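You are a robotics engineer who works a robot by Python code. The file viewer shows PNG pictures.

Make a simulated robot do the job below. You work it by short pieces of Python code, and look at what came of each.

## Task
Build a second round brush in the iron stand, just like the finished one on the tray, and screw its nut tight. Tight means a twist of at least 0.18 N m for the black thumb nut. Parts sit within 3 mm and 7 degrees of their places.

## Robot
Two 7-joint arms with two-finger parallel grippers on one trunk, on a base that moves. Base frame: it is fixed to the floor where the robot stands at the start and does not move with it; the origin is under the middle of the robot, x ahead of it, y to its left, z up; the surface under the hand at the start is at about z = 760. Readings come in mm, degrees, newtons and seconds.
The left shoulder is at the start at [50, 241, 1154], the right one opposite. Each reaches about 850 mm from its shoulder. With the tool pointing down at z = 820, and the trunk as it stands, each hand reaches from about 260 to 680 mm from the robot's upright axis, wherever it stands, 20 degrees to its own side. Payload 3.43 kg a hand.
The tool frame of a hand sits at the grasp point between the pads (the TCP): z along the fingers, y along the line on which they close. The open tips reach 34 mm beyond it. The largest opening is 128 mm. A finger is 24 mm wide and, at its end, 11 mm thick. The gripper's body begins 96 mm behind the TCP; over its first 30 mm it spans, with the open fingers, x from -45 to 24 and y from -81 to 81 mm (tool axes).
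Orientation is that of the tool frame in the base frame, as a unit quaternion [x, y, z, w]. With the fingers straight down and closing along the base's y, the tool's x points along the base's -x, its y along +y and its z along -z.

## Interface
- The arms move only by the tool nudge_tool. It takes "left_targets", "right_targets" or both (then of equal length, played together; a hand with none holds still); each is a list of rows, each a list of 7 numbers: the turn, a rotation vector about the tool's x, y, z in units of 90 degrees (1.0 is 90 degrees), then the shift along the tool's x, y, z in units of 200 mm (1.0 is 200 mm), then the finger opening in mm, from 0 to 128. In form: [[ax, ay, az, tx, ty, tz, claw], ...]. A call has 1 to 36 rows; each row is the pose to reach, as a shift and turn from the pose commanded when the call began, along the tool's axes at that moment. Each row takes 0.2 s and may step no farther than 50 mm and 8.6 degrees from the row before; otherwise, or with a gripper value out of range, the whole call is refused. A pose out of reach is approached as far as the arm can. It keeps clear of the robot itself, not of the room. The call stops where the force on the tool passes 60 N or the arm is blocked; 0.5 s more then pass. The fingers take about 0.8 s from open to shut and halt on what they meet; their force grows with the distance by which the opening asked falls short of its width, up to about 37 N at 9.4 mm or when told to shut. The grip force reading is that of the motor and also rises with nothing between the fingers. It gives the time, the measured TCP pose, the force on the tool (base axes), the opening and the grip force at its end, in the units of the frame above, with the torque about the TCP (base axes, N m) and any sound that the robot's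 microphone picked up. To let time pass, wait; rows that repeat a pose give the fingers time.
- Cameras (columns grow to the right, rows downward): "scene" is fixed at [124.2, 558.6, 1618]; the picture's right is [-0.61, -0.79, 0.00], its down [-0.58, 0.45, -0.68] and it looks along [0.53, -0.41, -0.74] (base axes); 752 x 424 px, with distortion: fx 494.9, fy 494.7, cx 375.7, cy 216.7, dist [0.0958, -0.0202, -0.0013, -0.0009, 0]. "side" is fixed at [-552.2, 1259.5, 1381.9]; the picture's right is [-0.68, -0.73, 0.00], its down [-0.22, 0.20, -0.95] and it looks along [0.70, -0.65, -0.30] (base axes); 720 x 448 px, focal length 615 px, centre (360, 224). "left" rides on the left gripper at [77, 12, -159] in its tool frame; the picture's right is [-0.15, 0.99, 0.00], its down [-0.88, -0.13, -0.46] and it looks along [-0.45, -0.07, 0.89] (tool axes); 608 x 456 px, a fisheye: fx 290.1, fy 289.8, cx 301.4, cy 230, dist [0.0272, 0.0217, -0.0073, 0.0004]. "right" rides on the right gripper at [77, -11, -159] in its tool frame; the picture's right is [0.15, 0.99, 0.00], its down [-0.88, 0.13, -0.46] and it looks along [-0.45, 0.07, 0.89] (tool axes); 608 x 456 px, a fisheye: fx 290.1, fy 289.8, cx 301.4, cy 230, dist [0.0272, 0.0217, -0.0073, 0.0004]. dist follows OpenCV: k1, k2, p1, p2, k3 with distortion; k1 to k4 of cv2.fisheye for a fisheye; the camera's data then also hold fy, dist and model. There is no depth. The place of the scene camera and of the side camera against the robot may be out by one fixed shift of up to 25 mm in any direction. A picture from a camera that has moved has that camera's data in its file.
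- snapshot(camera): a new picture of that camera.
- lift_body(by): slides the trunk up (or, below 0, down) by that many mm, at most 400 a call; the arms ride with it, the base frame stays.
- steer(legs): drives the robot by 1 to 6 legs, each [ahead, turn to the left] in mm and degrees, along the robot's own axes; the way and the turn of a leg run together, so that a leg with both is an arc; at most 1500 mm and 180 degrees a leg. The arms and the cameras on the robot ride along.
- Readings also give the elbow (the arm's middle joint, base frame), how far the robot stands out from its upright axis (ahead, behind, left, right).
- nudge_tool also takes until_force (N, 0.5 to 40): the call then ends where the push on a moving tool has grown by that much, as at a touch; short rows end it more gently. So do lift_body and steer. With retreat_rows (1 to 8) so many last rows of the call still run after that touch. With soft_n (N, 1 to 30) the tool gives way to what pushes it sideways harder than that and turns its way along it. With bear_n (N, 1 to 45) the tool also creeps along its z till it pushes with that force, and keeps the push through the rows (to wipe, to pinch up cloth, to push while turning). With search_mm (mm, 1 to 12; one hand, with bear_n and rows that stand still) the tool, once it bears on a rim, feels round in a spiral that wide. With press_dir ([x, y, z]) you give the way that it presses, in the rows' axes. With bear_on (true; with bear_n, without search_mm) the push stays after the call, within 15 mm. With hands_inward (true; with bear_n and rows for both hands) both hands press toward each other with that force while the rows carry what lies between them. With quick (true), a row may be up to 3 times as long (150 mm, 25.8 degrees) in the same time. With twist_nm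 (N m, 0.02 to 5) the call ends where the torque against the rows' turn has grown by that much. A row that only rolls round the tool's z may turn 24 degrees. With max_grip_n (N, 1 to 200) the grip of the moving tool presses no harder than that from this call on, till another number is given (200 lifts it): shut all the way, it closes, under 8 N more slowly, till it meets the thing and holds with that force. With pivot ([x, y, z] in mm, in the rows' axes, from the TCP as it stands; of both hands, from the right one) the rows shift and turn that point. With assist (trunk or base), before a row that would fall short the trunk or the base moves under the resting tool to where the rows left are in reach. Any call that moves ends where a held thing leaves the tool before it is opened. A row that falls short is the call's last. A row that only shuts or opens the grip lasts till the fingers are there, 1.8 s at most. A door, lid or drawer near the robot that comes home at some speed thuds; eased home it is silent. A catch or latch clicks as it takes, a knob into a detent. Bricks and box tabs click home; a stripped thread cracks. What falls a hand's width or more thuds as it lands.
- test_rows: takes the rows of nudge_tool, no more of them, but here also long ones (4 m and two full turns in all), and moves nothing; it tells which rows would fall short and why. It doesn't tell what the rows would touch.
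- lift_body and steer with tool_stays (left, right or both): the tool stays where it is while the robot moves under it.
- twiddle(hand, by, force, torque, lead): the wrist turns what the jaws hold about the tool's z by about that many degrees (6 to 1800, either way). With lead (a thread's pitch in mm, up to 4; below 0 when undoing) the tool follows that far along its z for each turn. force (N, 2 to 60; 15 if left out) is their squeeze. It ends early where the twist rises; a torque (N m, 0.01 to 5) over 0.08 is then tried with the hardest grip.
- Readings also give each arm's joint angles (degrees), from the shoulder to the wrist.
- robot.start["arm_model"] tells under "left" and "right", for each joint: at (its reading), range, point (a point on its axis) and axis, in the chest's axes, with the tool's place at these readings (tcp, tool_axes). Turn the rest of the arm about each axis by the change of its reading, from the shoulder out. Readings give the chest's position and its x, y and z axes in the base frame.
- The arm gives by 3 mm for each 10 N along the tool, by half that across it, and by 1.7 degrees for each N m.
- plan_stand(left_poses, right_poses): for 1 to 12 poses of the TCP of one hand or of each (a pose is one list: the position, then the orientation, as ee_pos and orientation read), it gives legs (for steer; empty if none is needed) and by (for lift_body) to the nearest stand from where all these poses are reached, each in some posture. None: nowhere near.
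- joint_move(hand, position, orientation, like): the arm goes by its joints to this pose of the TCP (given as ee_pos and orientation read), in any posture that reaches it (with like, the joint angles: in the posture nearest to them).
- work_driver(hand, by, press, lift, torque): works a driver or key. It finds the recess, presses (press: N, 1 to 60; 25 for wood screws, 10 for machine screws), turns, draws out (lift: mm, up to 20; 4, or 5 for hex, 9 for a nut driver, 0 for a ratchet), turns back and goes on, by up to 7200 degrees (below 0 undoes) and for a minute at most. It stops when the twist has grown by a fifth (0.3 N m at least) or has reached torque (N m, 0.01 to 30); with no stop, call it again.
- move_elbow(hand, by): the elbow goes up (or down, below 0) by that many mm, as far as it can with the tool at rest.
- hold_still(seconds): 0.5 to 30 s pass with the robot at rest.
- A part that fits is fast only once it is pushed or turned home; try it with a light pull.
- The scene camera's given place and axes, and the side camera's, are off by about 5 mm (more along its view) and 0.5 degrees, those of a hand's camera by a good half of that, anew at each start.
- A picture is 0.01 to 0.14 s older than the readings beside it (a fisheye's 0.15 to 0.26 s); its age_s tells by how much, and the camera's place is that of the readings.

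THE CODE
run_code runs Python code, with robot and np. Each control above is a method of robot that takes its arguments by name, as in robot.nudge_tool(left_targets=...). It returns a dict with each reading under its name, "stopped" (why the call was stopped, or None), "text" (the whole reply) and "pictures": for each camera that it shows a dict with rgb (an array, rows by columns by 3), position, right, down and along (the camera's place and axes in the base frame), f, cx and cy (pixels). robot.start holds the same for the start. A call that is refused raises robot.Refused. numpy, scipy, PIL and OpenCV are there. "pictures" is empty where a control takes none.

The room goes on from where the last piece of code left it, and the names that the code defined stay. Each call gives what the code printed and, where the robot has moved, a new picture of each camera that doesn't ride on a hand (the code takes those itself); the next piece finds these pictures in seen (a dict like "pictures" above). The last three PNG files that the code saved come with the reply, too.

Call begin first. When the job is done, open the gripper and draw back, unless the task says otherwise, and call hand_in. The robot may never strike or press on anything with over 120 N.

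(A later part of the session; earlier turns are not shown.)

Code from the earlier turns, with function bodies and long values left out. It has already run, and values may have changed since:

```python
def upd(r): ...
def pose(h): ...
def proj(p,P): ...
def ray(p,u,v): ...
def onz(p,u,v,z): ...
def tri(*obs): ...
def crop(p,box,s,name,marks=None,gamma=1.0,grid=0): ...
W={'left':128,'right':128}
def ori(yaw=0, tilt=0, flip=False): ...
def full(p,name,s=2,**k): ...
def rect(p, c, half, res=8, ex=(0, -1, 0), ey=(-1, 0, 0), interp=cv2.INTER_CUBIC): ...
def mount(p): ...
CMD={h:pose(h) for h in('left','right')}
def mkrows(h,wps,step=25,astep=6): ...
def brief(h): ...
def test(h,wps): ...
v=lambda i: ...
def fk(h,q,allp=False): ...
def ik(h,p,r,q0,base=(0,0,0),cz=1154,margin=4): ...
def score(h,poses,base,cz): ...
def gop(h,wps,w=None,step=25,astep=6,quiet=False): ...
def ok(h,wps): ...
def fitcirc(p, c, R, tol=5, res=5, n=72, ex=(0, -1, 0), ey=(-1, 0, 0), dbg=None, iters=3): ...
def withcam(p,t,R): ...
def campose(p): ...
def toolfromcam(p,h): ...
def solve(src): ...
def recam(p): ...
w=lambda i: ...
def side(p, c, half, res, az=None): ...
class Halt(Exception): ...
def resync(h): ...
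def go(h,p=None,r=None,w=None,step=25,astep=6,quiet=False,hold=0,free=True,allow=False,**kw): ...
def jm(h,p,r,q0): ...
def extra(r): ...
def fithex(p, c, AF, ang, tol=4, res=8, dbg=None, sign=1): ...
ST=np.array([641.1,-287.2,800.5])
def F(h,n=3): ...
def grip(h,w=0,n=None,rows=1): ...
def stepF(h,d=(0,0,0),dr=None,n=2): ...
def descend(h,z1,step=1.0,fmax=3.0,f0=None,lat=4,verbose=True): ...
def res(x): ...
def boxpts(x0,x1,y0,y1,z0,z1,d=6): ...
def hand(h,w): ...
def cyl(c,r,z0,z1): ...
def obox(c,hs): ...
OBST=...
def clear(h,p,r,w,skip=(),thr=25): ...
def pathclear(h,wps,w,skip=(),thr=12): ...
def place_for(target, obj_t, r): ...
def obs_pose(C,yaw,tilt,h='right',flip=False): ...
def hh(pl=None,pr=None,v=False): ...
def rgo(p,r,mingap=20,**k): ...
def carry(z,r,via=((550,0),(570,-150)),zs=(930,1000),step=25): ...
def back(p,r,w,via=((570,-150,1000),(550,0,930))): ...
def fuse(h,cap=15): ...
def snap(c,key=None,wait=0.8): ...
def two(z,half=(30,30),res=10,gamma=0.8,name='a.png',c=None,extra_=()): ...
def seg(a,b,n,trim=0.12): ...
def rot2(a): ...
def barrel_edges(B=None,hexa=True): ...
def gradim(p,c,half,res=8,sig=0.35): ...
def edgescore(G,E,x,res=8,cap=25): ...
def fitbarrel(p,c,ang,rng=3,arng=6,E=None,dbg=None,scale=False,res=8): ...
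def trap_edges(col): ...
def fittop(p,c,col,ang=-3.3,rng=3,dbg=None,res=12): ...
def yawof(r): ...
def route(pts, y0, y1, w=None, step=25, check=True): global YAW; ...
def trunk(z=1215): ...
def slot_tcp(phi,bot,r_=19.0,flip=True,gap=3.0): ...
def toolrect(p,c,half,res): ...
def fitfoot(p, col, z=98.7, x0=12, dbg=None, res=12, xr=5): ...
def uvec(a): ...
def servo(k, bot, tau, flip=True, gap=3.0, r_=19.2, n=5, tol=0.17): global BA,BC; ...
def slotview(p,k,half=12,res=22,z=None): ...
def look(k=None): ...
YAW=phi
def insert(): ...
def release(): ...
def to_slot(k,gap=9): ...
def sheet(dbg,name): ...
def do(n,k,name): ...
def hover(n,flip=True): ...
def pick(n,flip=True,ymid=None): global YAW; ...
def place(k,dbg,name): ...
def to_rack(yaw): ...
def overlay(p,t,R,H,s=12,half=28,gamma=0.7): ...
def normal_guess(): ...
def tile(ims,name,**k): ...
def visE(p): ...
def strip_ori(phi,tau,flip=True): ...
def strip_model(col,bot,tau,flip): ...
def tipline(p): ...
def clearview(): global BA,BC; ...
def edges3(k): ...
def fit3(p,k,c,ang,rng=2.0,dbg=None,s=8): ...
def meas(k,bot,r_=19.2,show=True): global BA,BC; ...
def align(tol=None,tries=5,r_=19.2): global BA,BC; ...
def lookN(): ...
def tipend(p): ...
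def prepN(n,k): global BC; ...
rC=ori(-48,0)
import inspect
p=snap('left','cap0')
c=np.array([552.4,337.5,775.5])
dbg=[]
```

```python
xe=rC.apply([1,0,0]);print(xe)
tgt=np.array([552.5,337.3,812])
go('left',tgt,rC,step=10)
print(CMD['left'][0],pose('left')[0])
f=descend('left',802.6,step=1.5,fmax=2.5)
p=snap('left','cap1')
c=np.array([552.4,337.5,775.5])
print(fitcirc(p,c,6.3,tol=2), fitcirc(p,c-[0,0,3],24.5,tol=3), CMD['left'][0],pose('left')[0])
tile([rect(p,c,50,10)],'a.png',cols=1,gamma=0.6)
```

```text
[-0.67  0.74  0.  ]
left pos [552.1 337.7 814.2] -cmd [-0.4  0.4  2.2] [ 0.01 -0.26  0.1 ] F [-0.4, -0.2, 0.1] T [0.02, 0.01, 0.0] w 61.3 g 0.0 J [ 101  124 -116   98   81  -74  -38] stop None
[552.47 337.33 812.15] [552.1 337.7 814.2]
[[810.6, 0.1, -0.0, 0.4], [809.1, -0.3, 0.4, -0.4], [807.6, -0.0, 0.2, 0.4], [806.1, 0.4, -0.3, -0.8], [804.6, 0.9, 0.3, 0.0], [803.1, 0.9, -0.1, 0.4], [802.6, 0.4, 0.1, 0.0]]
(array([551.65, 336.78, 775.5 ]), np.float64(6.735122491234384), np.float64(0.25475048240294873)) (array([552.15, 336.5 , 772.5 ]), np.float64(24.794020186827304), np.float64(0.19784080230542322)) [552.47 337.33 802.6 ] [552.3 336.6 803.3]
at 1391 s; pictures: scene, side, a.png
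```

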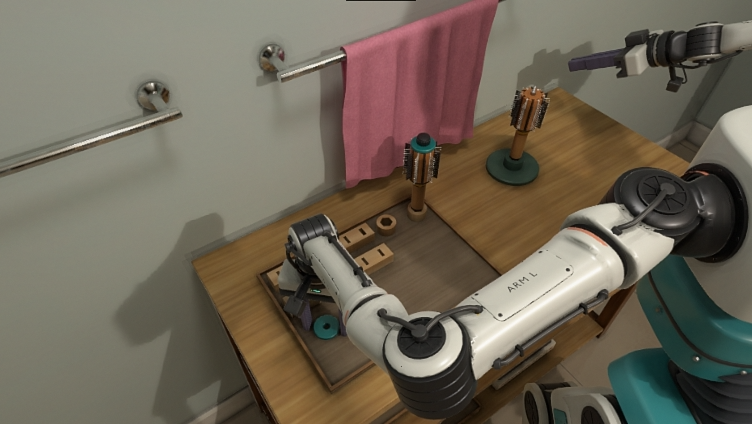

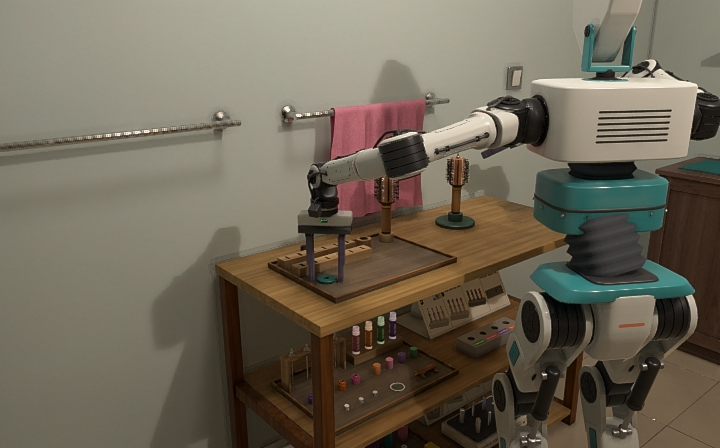

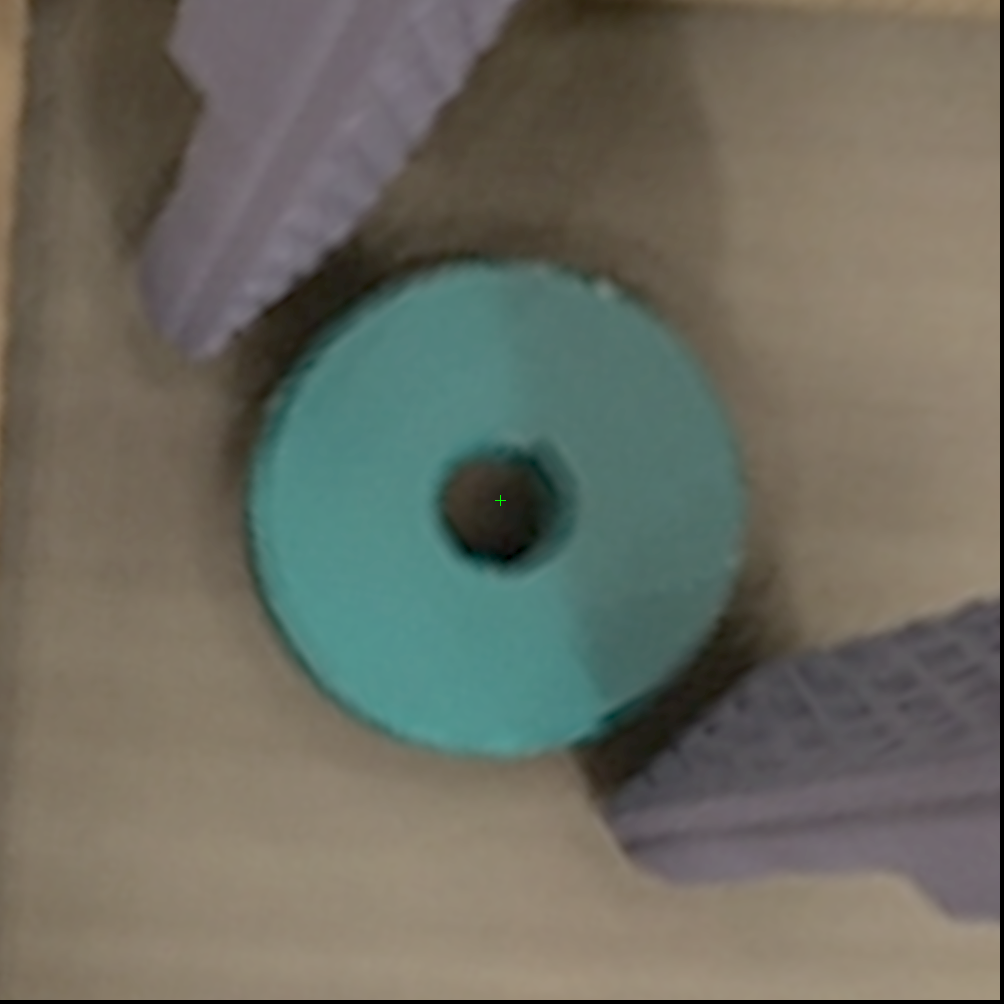

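```python
f0=F('left')
f=descend('left',799.6,step=0.5,fmax=1.5,f0=f0)
print(CMD['left'][0],pose('left')[0],f)
```

```text
[[802.1, 0.2, -0.1, -0.4], [801.6, -0.5, 0.1, -0.0], [801.1, 0.0, 0.2, 1.5]]
[552.47 337.33 801.1 ] [551.1 338.4 801.7] [0.04 0.25 1.52]
at 1394 s; pictures: scene, side
```

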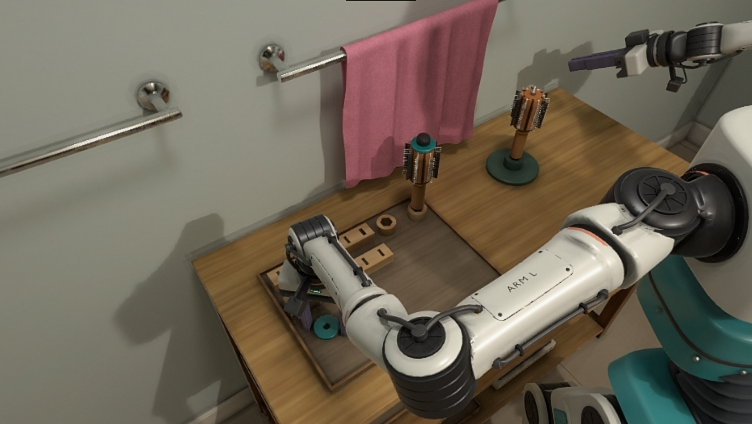

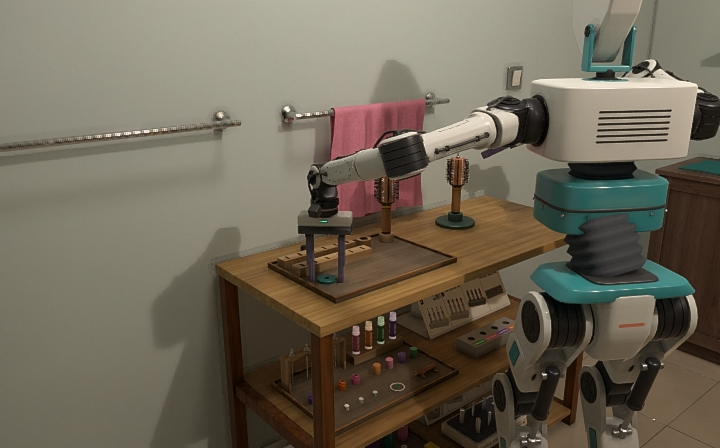

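```python
print(stepF('left',(0,0,1.2))-f0)
grip('left',0,n=20)
print(F('left')-f0)
p=snap('left','cap2');zG=CMD['left'][0][2]
c=np.array([552.4,337.5,775.5])
print(fitcirc(p,c,6.5,tol=2), fitcirc(p,c-[0,0,3],24.7,tol=3), CMD['left'][0])
go('left',CMD['left'][0]+[0,0,12],step=5)
p2=snap('left','cap3');c2=c+[0,0,12]
print(fitcirc(p2,c2,6.5,tol=2), fitcirc(p2,c2-[0,0,3],24.7,tol=3), CMD['left'][0])
tile([rect(p,c,40,10),rect(p2,c2,40,10)],'a.png',cols=2,gamma=0.6)
```

```text
[1.23 1.58 0.06]
left pos [552.5 338.1 802.1] -cmd [ 0.03  0.77 -0.2 ] [ 0.01 -0.24  0.09] F [-0.9, -0.4, -0.5] T [-0.02, 0.01, 0.01] w 47.8 g 17.9 J [ 101  124 -118   97   81  -73  -38] stop None
[ 0.23  0.12 -0.51]
(array([551.97, 337.47, 775.5 ]), np.float64(6.309227808050599), np.float64(0.1140362414712337)) (array([552.89, 336.57, 772.5 ]), np.float64(25.000936491604516), np.float64(0.11617323314668049)) [552.47 337.33 802.3 ]
left pos [551.4 337.3 815.8] -cmd [-1.07 -0.03  1.5 ] [ 0.01 -0.24  0.09] F [-0.3, -0.2, -0.4] T [0.02, -0.02, -0.02] w 47.7 g 18.2 J [ 100  124 -115   98   82  -74  -37] stop None
(array([551.92, 337.4 , 787.5 ]), np.float64(6.3290738198422645), np.float64(0.1545737732305139)) (array([552.84, 336.8 , 784.5 ]), np.float64(25.055479614246398), np.float64(0.20702178658641657)) [552.47 337.33 814.3 ]
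at 1399 s; pictures: scene, side, a.png
```

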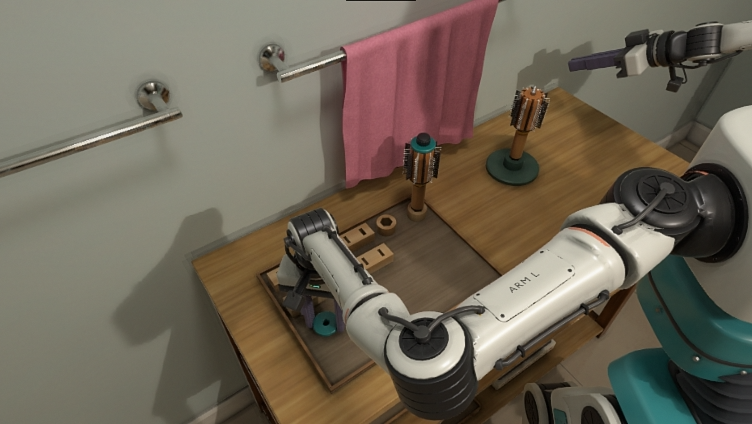

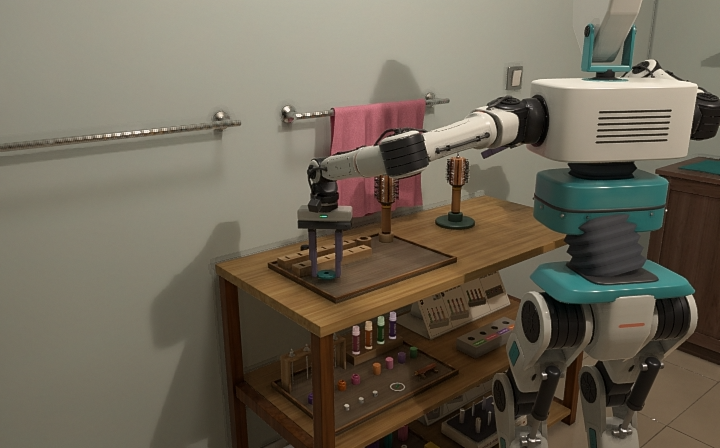

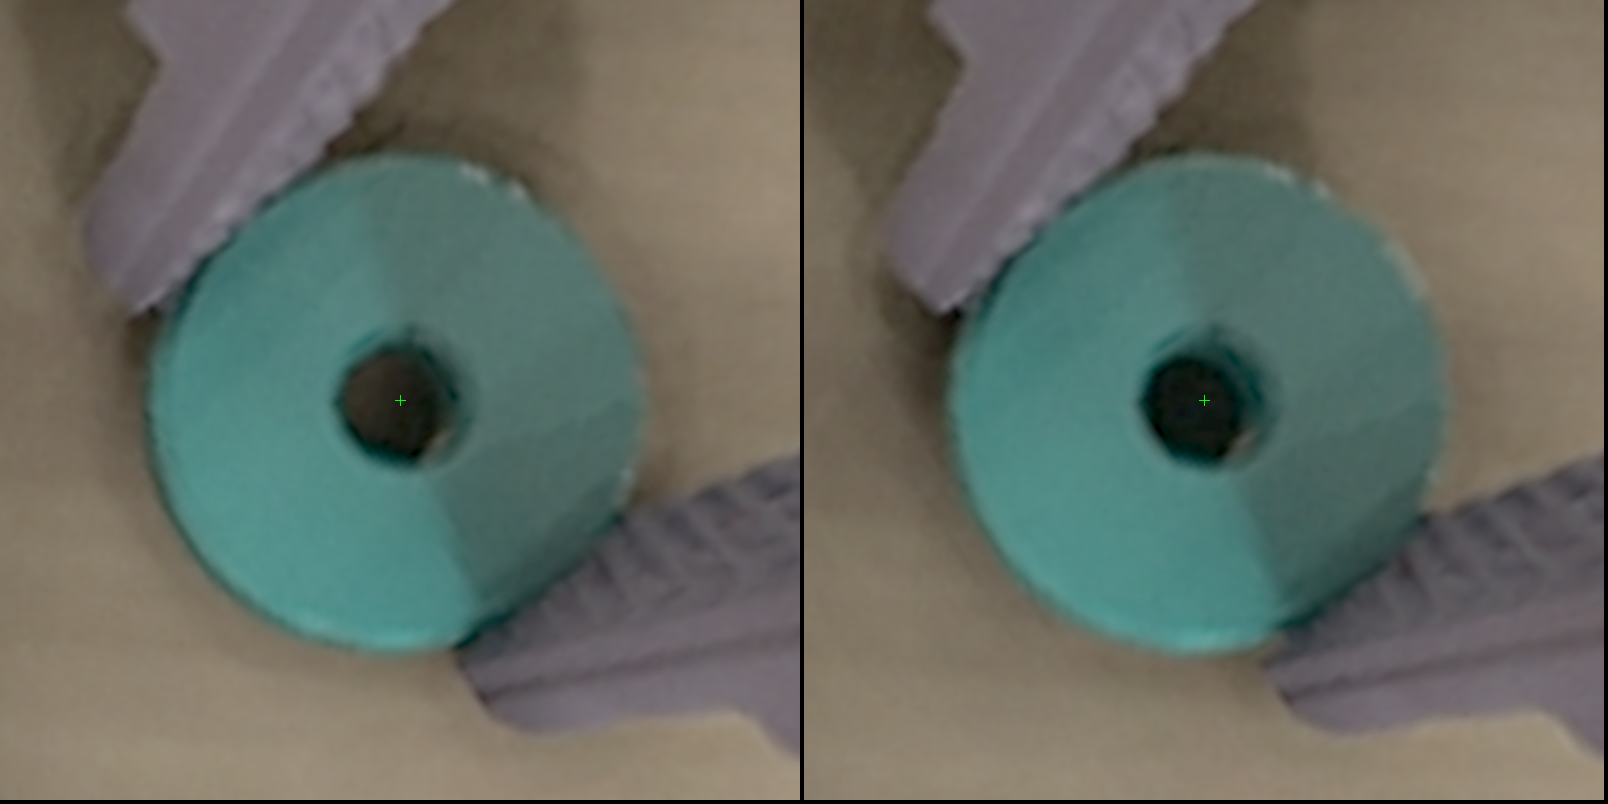

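```python
print(list(OBST.keys()))
go('left',[552.5,337.3,880],step=20)
route([(560,200,966),(540,60,980),(550,-130,1040),(600,-240,1062),(ST[0],ST[1],1062)],-48,-35)
brief('left');print(CMD['left'][0])
a,b=two(1005,(45,45),8)
```

```text
['table', 'model', 'modelcap', 'rackF', 'rackB', 'towel', 'rail', 'wall', 'holder', 'rod', 'stand', 'boss', 'nut', 'handle', 'barrel']
left pos [551.7 336.4 882.3] -cmd [-0.8 -0.9  2.3] [ 0.01 -0.24  0.09] F [0.7, -0.1, 0.2] T [0.02, 0.01, 0.0] w 47.7 g 17.9 J [ 100  126 -103  101   83  -86  -38] stop None
left pos [ 640.2 -287.3 1063.9] -cmd [-0.84 -0.09  1.77] [-0.03 -0.1  -0.26] F [0.5, 0.9, 0.0] T [-0.01, 0.0, 0.02] w 47.7 g 17.7 J [104  23 -92  61  99 -99  38] stop None
[ 641.04 -287.21 1062.13]
view az 55.5 elev -3.9 dist 289
view az -43.3 elev 69.7 dist 228
at 1409 s; pictures: scene, side, a.png
```

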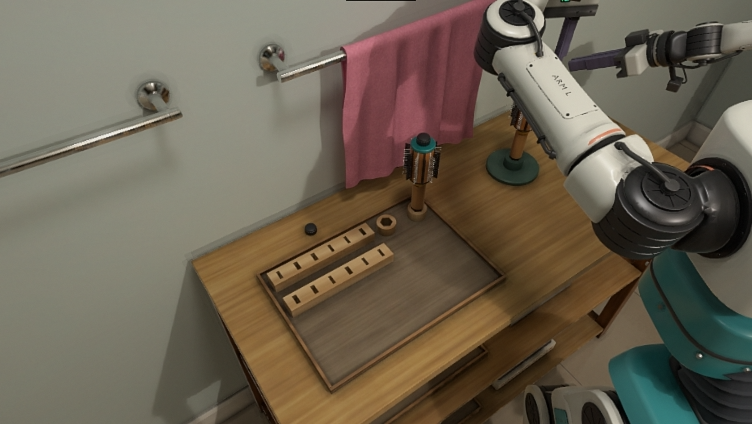

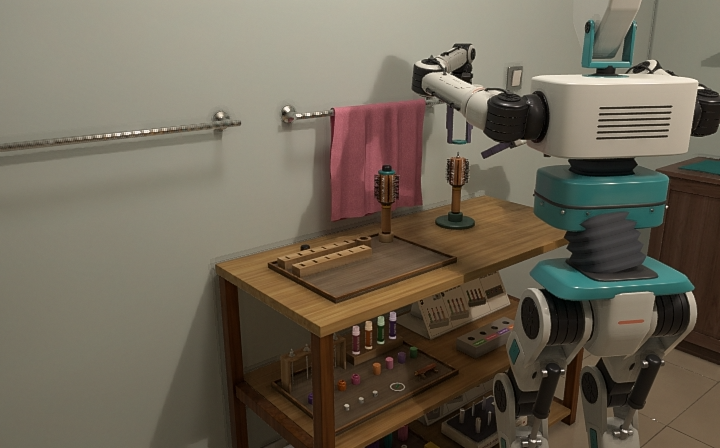

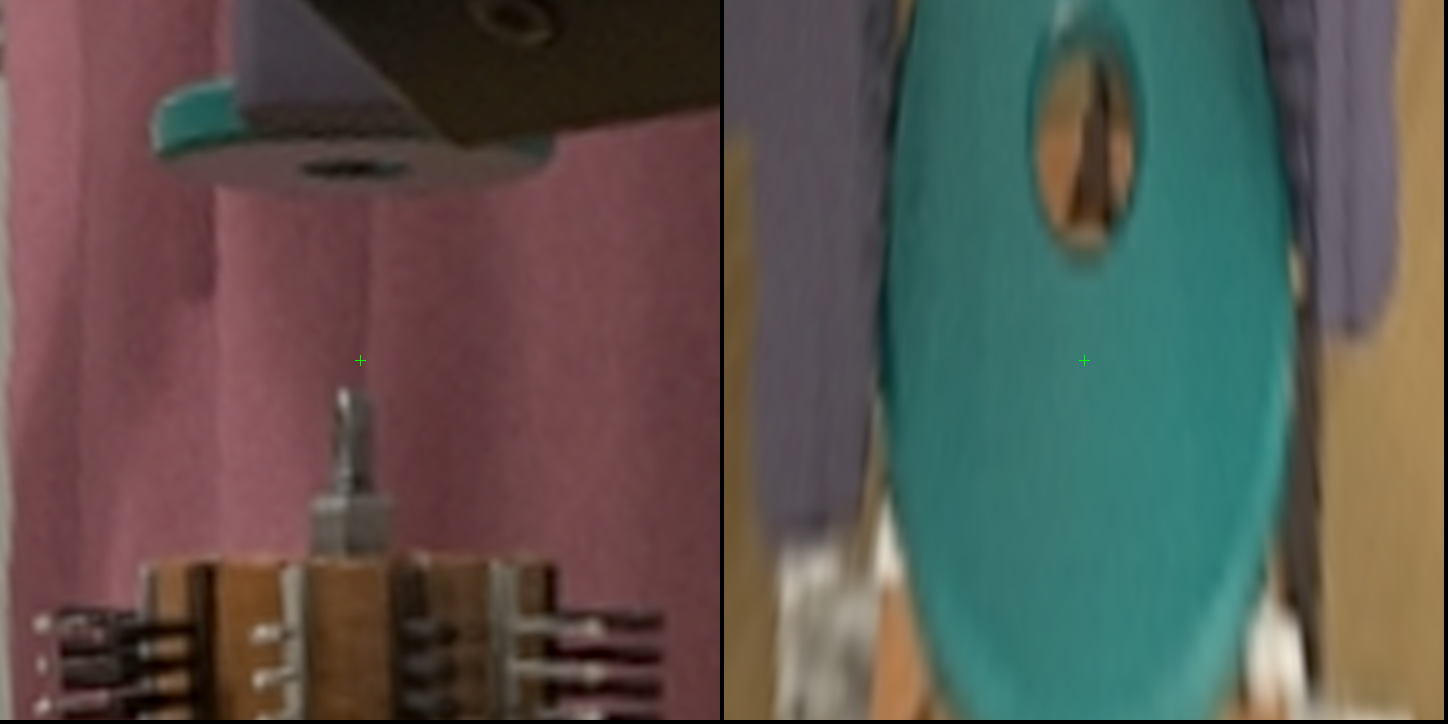

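```python
go('left',[ST[0],ST[1],1041],step=8)
a=snap('right','oR');b=snap('left','oL',0)
f0=F('left')
f=descend('left',1026,step=1.5,fmax=2,f0=f0)
a2=snap('right','oR');b2=snap('left','oL',0)
zc=CMD['left'][0][2]-35
cc=np.array([ST[0],ST[1],zc+8])
print(CMD['left'][0], fitcirc(b2,cc,6.4,tol=2), fitcirc(b2,cc-[0,0,3],25,tol=3))
tile([side(a,(ST[0],ST[1],995),(35,25),10),side(a2,(ST[0],ST[1],995),(35,25),10),rect(b,(ST[0],ST[1],1001),(35,25),10),rect(b2,(ST[0],ST[1],1001),(35,25),10)],'a.png',cols=2,gamma=0.8)
```

```text
left pos [ 640.7 -286.6 1041.6] -cmd [-0.4  0.6  0.6] [-0.03 -0.1  -0.26] F [-0.7, -0.4, -0.8] T [-0.01, -0.01, -0.01] w 47.7 g 17.8 J [102  24 -92  63  98 -97  38] stop None
[[1039.5, 0.5, 1.0, -0.9], [1038.0, -0.9, 0.4, -0.3], [1036.5, 0.3, 0.4, 0.8], [1035.0, 0.1, 0.1, -1.4], [1033.5, 0.1, 0.7, -0.6], [1032.0, -0.5, -0.2, 0.3], [1030.5, -0.2, -0.3, 0.7], [1029.0, -0.9, -0.2, -0.3], [1027.5, 0.2, 0.0, 0.2], [1026.0, -0.1, -0.3, 0.3], [1026.0, -0.5, 0.8, -0.3]]
[ 641.07 -287.16 1026.  ] (array([ 640.44, -287.2 ,  999.  ]), np.float64(6.48303471853793), np.float64(0.20430201208713195)) (array([ 641.46, -287.4 ,  996.  ]), np.float64(25.323638380024637), np.float64(0.2768749069659666))
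at 1418 s; pictures: scene, side, a.png
```

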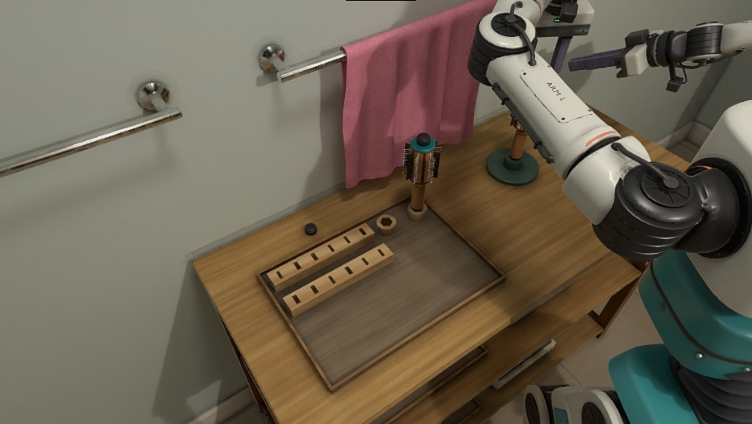

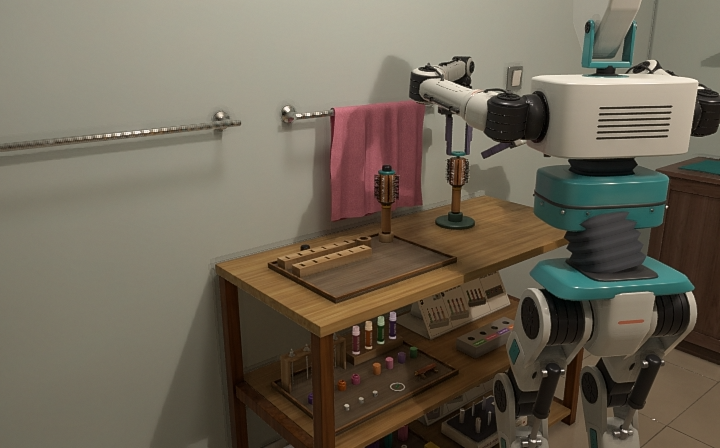

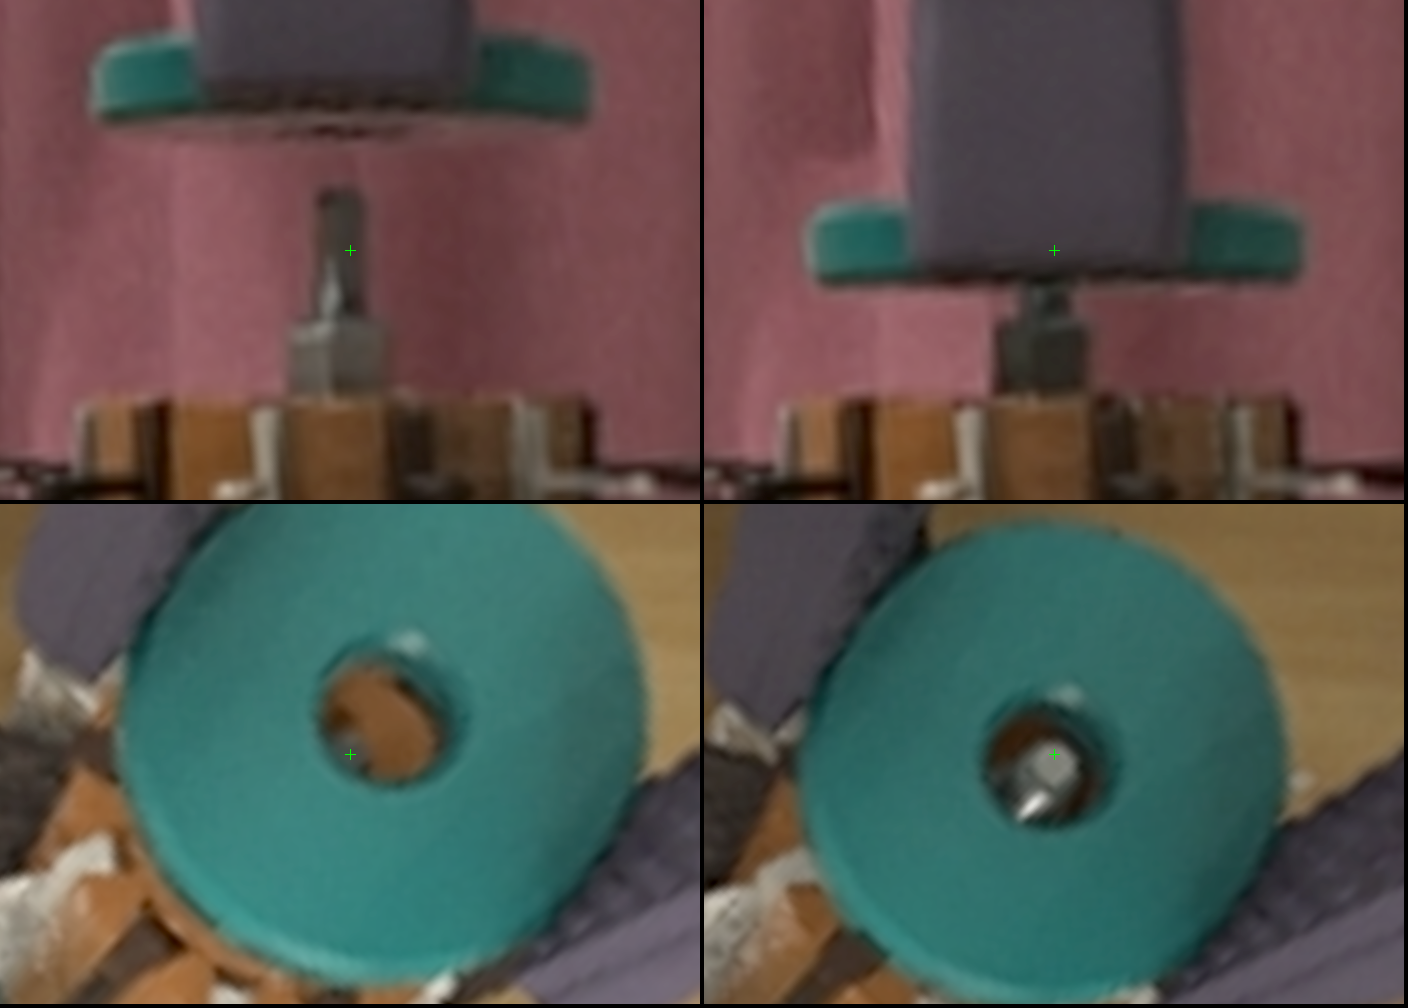

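```python
print(stepF('left',(-1.2,0.7,-1.0))-f0)
f=descend('left',1012,step=1.0,fmax=2.5,f0=f0)
print(CMD['left'][0],f)
a2=snap('right','oR');b2=snap('left','oL',0)
tile([side(a2,(ST[0],ST[1],990),(35,25),10),rect(b2,(ST[0],ST[1],988),(35,25),10)],'a.png',cols=2,gamma=0.8)
```

```text
[-0.68 -0.39  0.56]
[[1024.0, -1.2, 0.6, 0.2], [1023.0, 0.2, 0.8, -0.1], [1022.0, -0.7, 0.8, -0.5], [1021.0, -0.1, -0.4, 0.5], [1020.0, 0.1, -0.6, -0.8], [1019.0, -0.1, 0.8, 0.7], [1018.0, -0.8, 0.1, -0.4], [1017.0, -0.3, -0.9, -0.1], [1016.0, 0.4, 0.7, 0.3], [1015.0, -0.8, -0.1, 0.3], [1014.0, -0.1, 0.3, 2.1], [1013.0, 0.0, 0.5, 4.0]]
[ 639.87 -286.46 1013.  ] [0.03 0.48 3.98]
at 1428 s; pictures: scene, side, a.png
```

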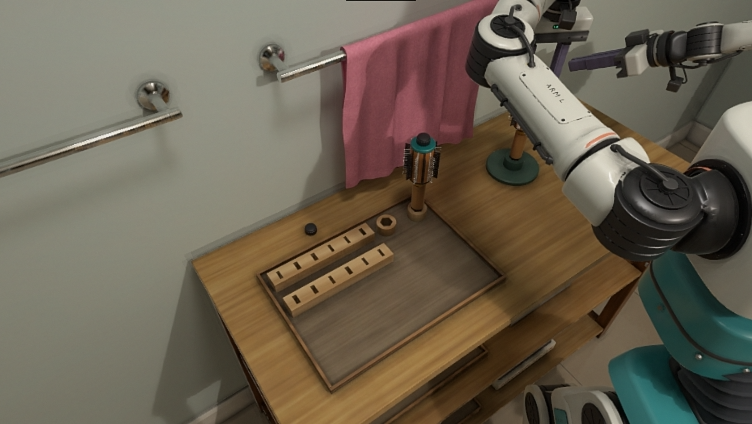

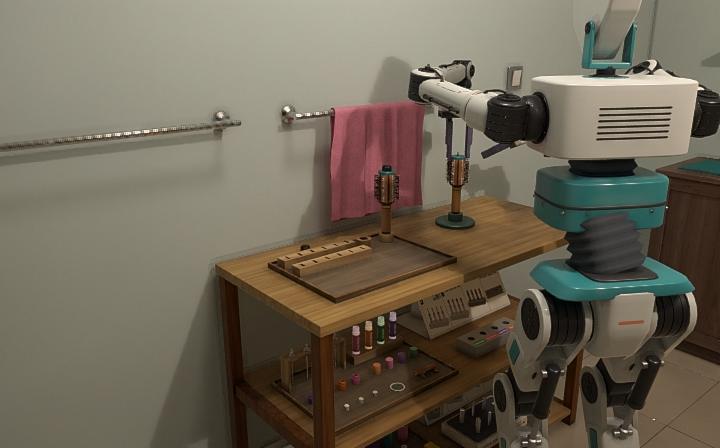

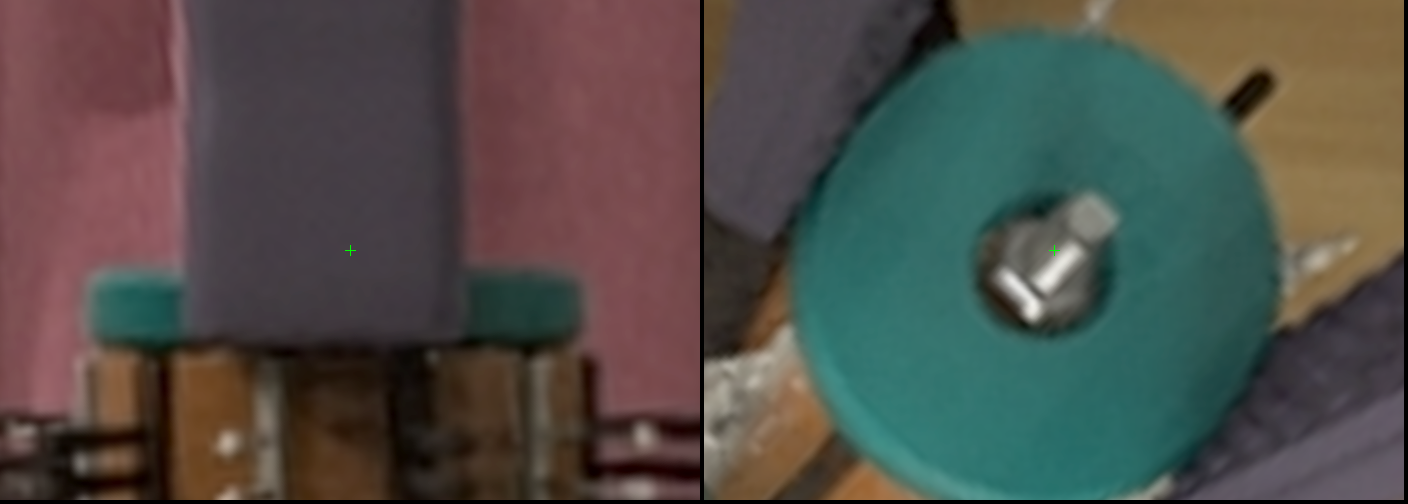

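```python
print(stepF('left',(0,0,1.6))-f0)
grip('left',62)
go('left',CMD['left'][0]+[0,0,8],step=4,quiet=True)
go('left',[ST[0],ST[1],1060],step=10,quiet=True)
go('left',[ST[0],ST[1],1050],step=5)
a=snap('right','sR');b=snap('left','sL',0)
tile([side(a,(ST[0],ST[1],990),(35,25),12),rect(b,(ST[0],ST[1],1001),(35,25),12)],'a.png',cols=2,gamma=0.8)
```

```text
[-0.98 -0.09  2.86]
left pos [ 640.7 -286.4 1013.4] -cmd [ 0.83  0.06 -1.2 ] [-0.03 -0.1  -0.24] F [-0.7, -0.1, 0.2] T [-0.02, 0.0, 0.01] w 61.8 g 0.1 J [100  25 -94  65  98 -94  39] stop None
left pos [ 640.9 -288.7 1049.9] -cmd [-0.2 -1.5 -0.1] [-0.13 -0.05 -0.12] F [-0.1, 0.3, 0.8] T [-0.02, 0.05, -0.01] w 61.8 g 0.0 J [103  24 -92  62  99 -98  38] stop None
at 1433 s; pictures: scene, side, a.png
```

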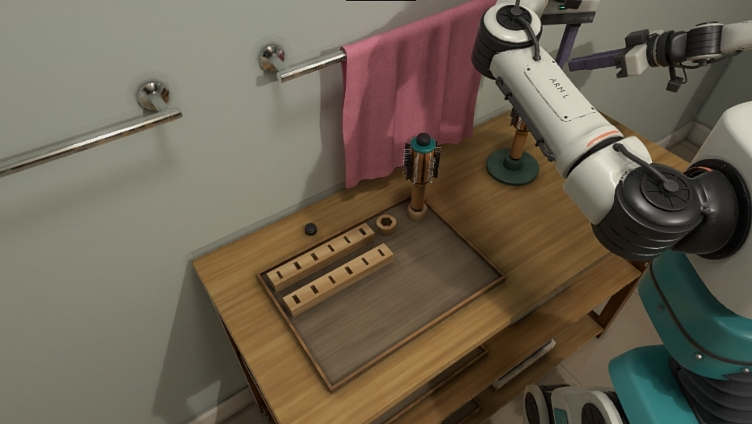

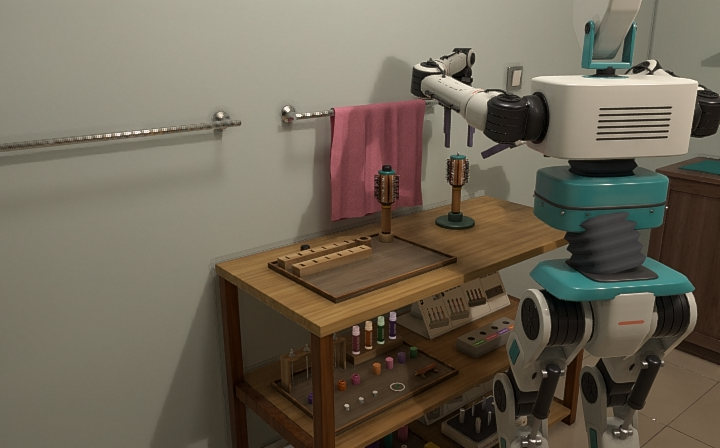

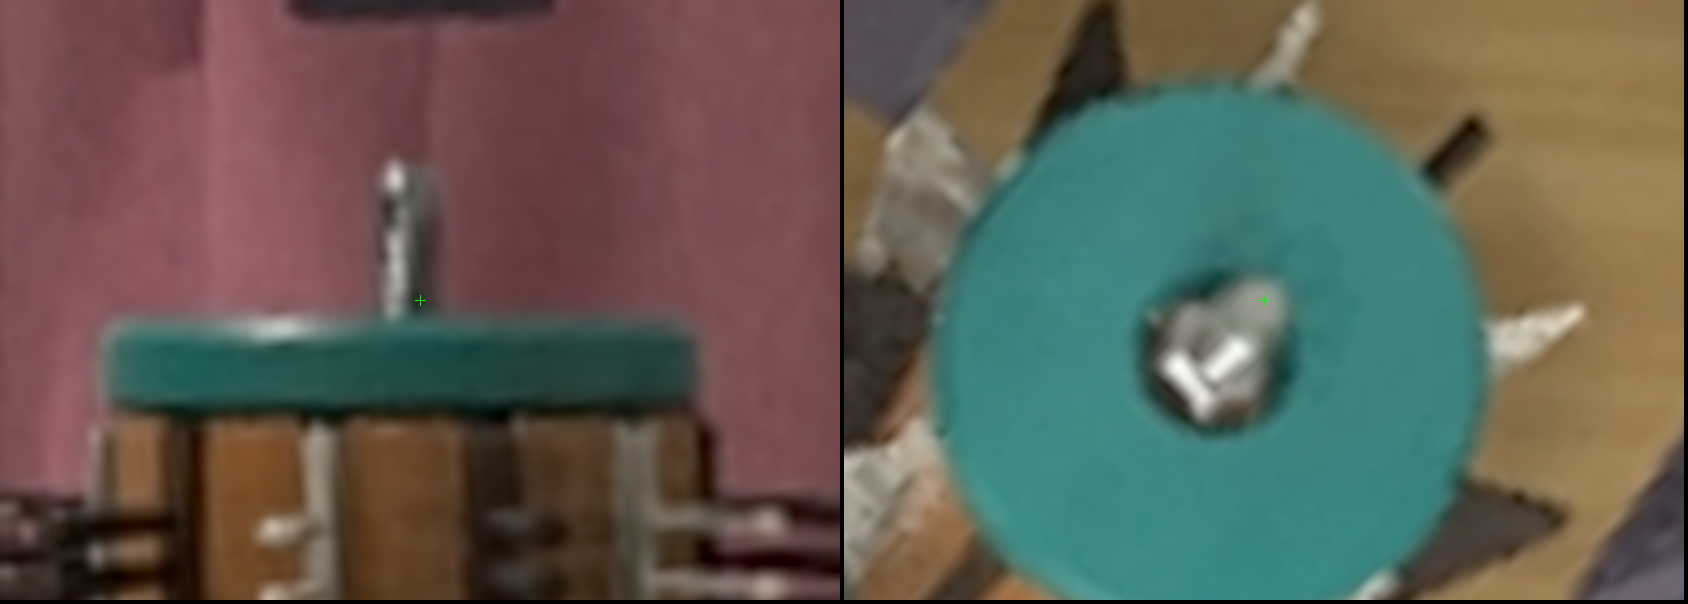

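```python
print(OBST['rail'][:2] if hasattr(OBST['rail'],'__len__') else OBST['rail'])
go('left',[ST[0],ST[1],1062],step=10,quiet=True)
route([(600,-240,1062),(550,-130,1040),(540,60,980),(580,200,940),(660,225,870)],-35,-15,w=44)
brief('left')
p=snap('left','nut0')
full(p,'a.png')
tile([rect(p,(782,225.6,770),50,8),side(p,(782,225.6,770),(30,25),12)],'b.png',cols=2,gamma=0.5)
```

```text
<function obox.<locals>.<lambda> at 0x7f44ebdc7060>
left pos [660.1 223.9 871.9] -cmd [ 0.09 -1.03  1.77] [ 0.12  0.09 -0.16] F [-0.2, -0.4, -0.6] T [0.02, -0.01, 0.0] w 43.5 g 0.1 J [  90  100 -101   92   90  -79   11] stop None
at 1442 s; pictures: scene, side, a.png, b.png
```

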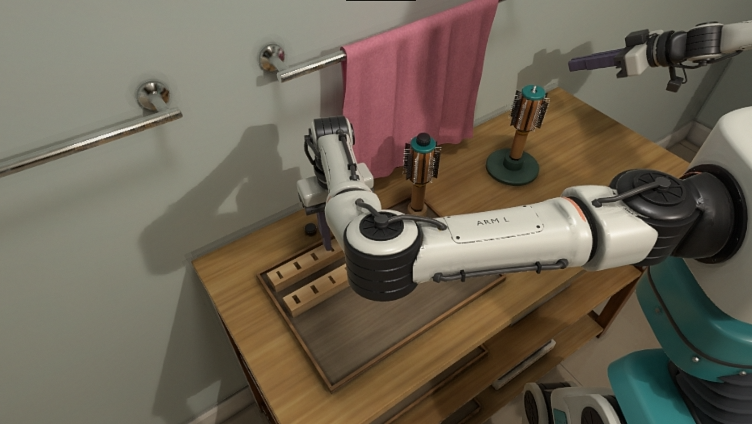

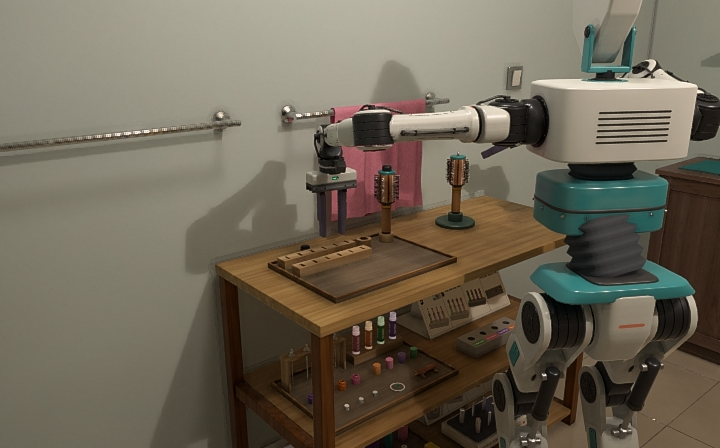

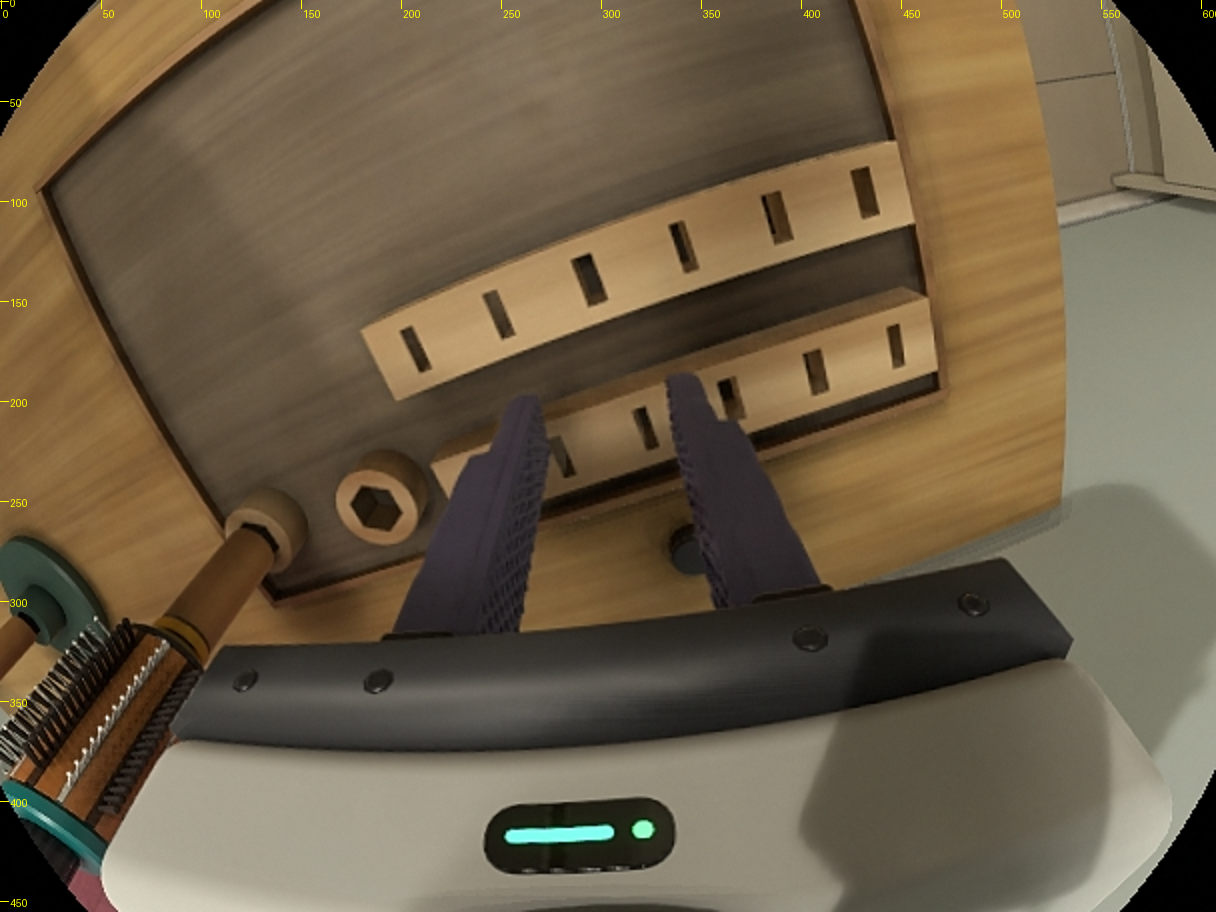

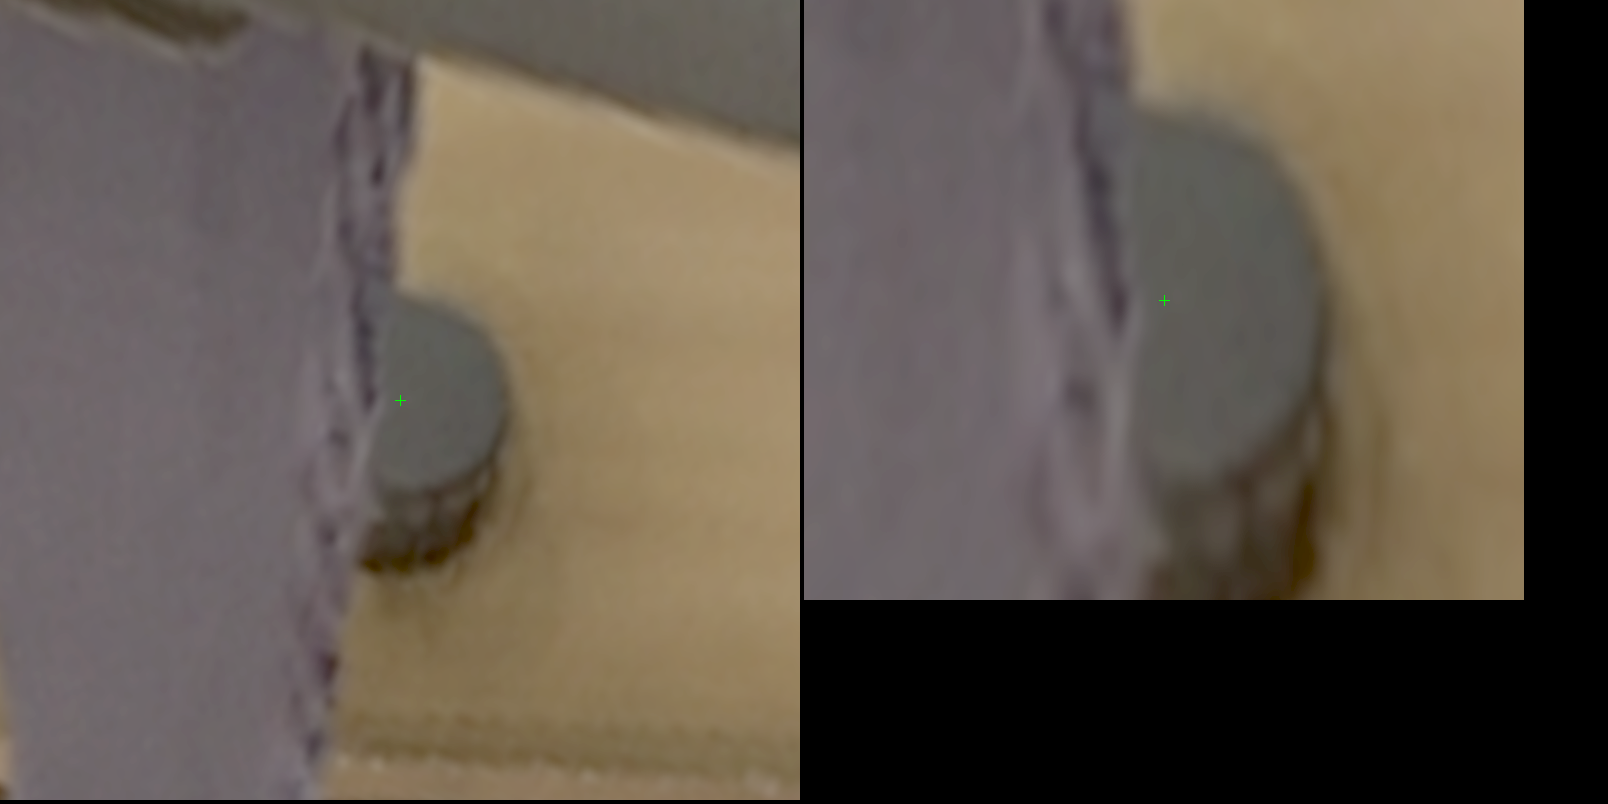

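```python
for yw in (-20,-10,0,10,20):
    for z in (797,830):
        print(yw,z,[(n,o,round(d)) for n,o,d in clear('left',np.array([783,225.5,z]),ori(yw,0),44,(),45) if o not in('table','nut')])
print(ok('left',[(np.array([700,225.5,840]),ori(0,0)),(np.array([783,225.5,830]),ori(0,0)),(np.array([783,225.5,795]),ori(0,0))]))
sc=seen['scene']
# towel's left edge, as seen from the scene and side cameras
for (u,v),(u2,v2) in [((346,186),(331,219)),((343,52),(331,108))]:
    print(tri((seen['scene'],u,v),(seen['side'],u2,v2)))
```

```text
-20 797 [('body', 'towel', 0), ('body', 'wall', 18), ('wrist', 'towel', 26), ('wrist', 'wall', 23)]
-20 830 [('body', 'towel', 0), ('body', 'wall', 18), ('wrist', 'towel', 26), ('wrist', 'rail', 13), ('wrist', 'wall', 23)]
-10 797 [('body', 'towel', 3), ('body', 'wall', 31), ('wrist', 'towel', 33), ('wrist', 'wall', 29)]
-10 830 [('body', 'towel', 3), ('body', 'wall', 31), ('wrist', 'towel', 33), ('wrist', 'rail', 13), ('wrist', 'wall', 29)]
0 797 [('body', 'towel', 9), ('body', 'wall', 35), ('wrist', 'towel', 40), ('wrist', 'wall', 32)]
0 830 [('body', 'towel', 9), ('body', 'wall', 35), ('wrist', 'towel', 40), ('wrist', 'rail', 13), ('wrist', 'wall', 32)]
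10 797 [('body', 'towel', 9), ('body', 'wall', 22), ('wrist', 'towel', 40), ('wrist', 'wall', 25)]
10 830 [('body', 'towel', 9), ('body', 'wall', 22), ('wrist', 'towel', 40), ('wrist', 'rail', 13), ('wrist', 'wall', 25)]
20 797 [('body', 'towel', 8), ('body', 'wall', 11), ('wrist', 'towel', 38), ('wrist', 'wall', 19)]
20 830 [('body', 'towel', 8), ('body', 'wall', 11), ('wrist', 'towel', 38), ('wrist', 'rail', 13), ('wrist', 'wall', 19)]
True
(array([796.35, 121.29, 846.47]), [array([-0.2, -0. ]), array([0.2, 0. ])])
(array([ 784.24,  121.45, 1175.41]), [array([-2.1, -0.6]), array([1.3, 0.3])])
at 1442 s; pictures: scene, side
```

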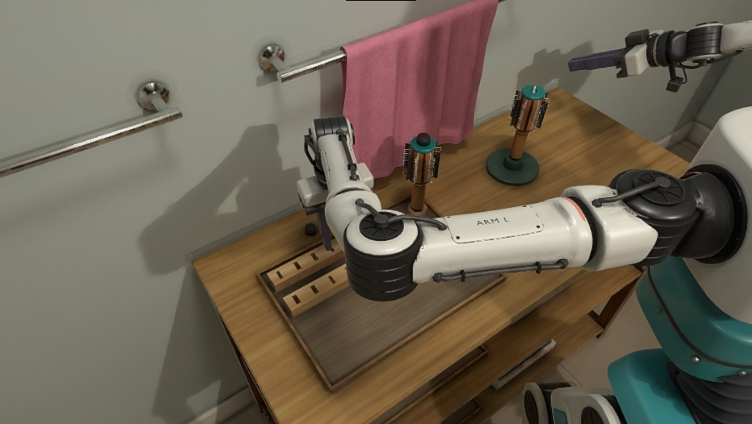

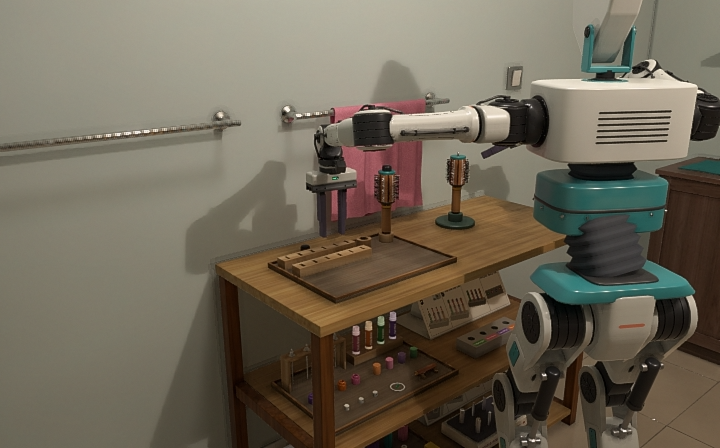

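```python
print('rack back edge',onz(p,330,231,793),'tray rim',onz(p,330,243,775))
rN=ori(3,0)
wps=[(np.array(q,float),rN) for q in [(680,225.5,842),(735,225.5,838),(752,225.5,822),(783,225.5,815)]]
print(pathclear('left',wps,44,thr=20), ok('left',wps))
```

```text
rack back edge [708.01 230.77 793.  ] tray rim [729.9 223.9 775. ]
near {('tip', 'rackB'): (11, array([717., 226., 839.])), ('body', 'towel'): (9, array([783., 226., 815.])), ('wrist', 'rail'): (9, array([735., 226., 838.])), ('tip', 'nut'): (8, array([783., 226., 815.]))}
{('tip', 'rackB'): (11, array([717., 226., 839.])), ('body', 'towel'): (9, array([783., 226., 815.])), ('wrist', 'rail'): (9, array([735., 226., 838.])), ('tip', 'nut'): (8, array([783., 226., 815.]))} True
at 1442 s; pictures: scene, side
```

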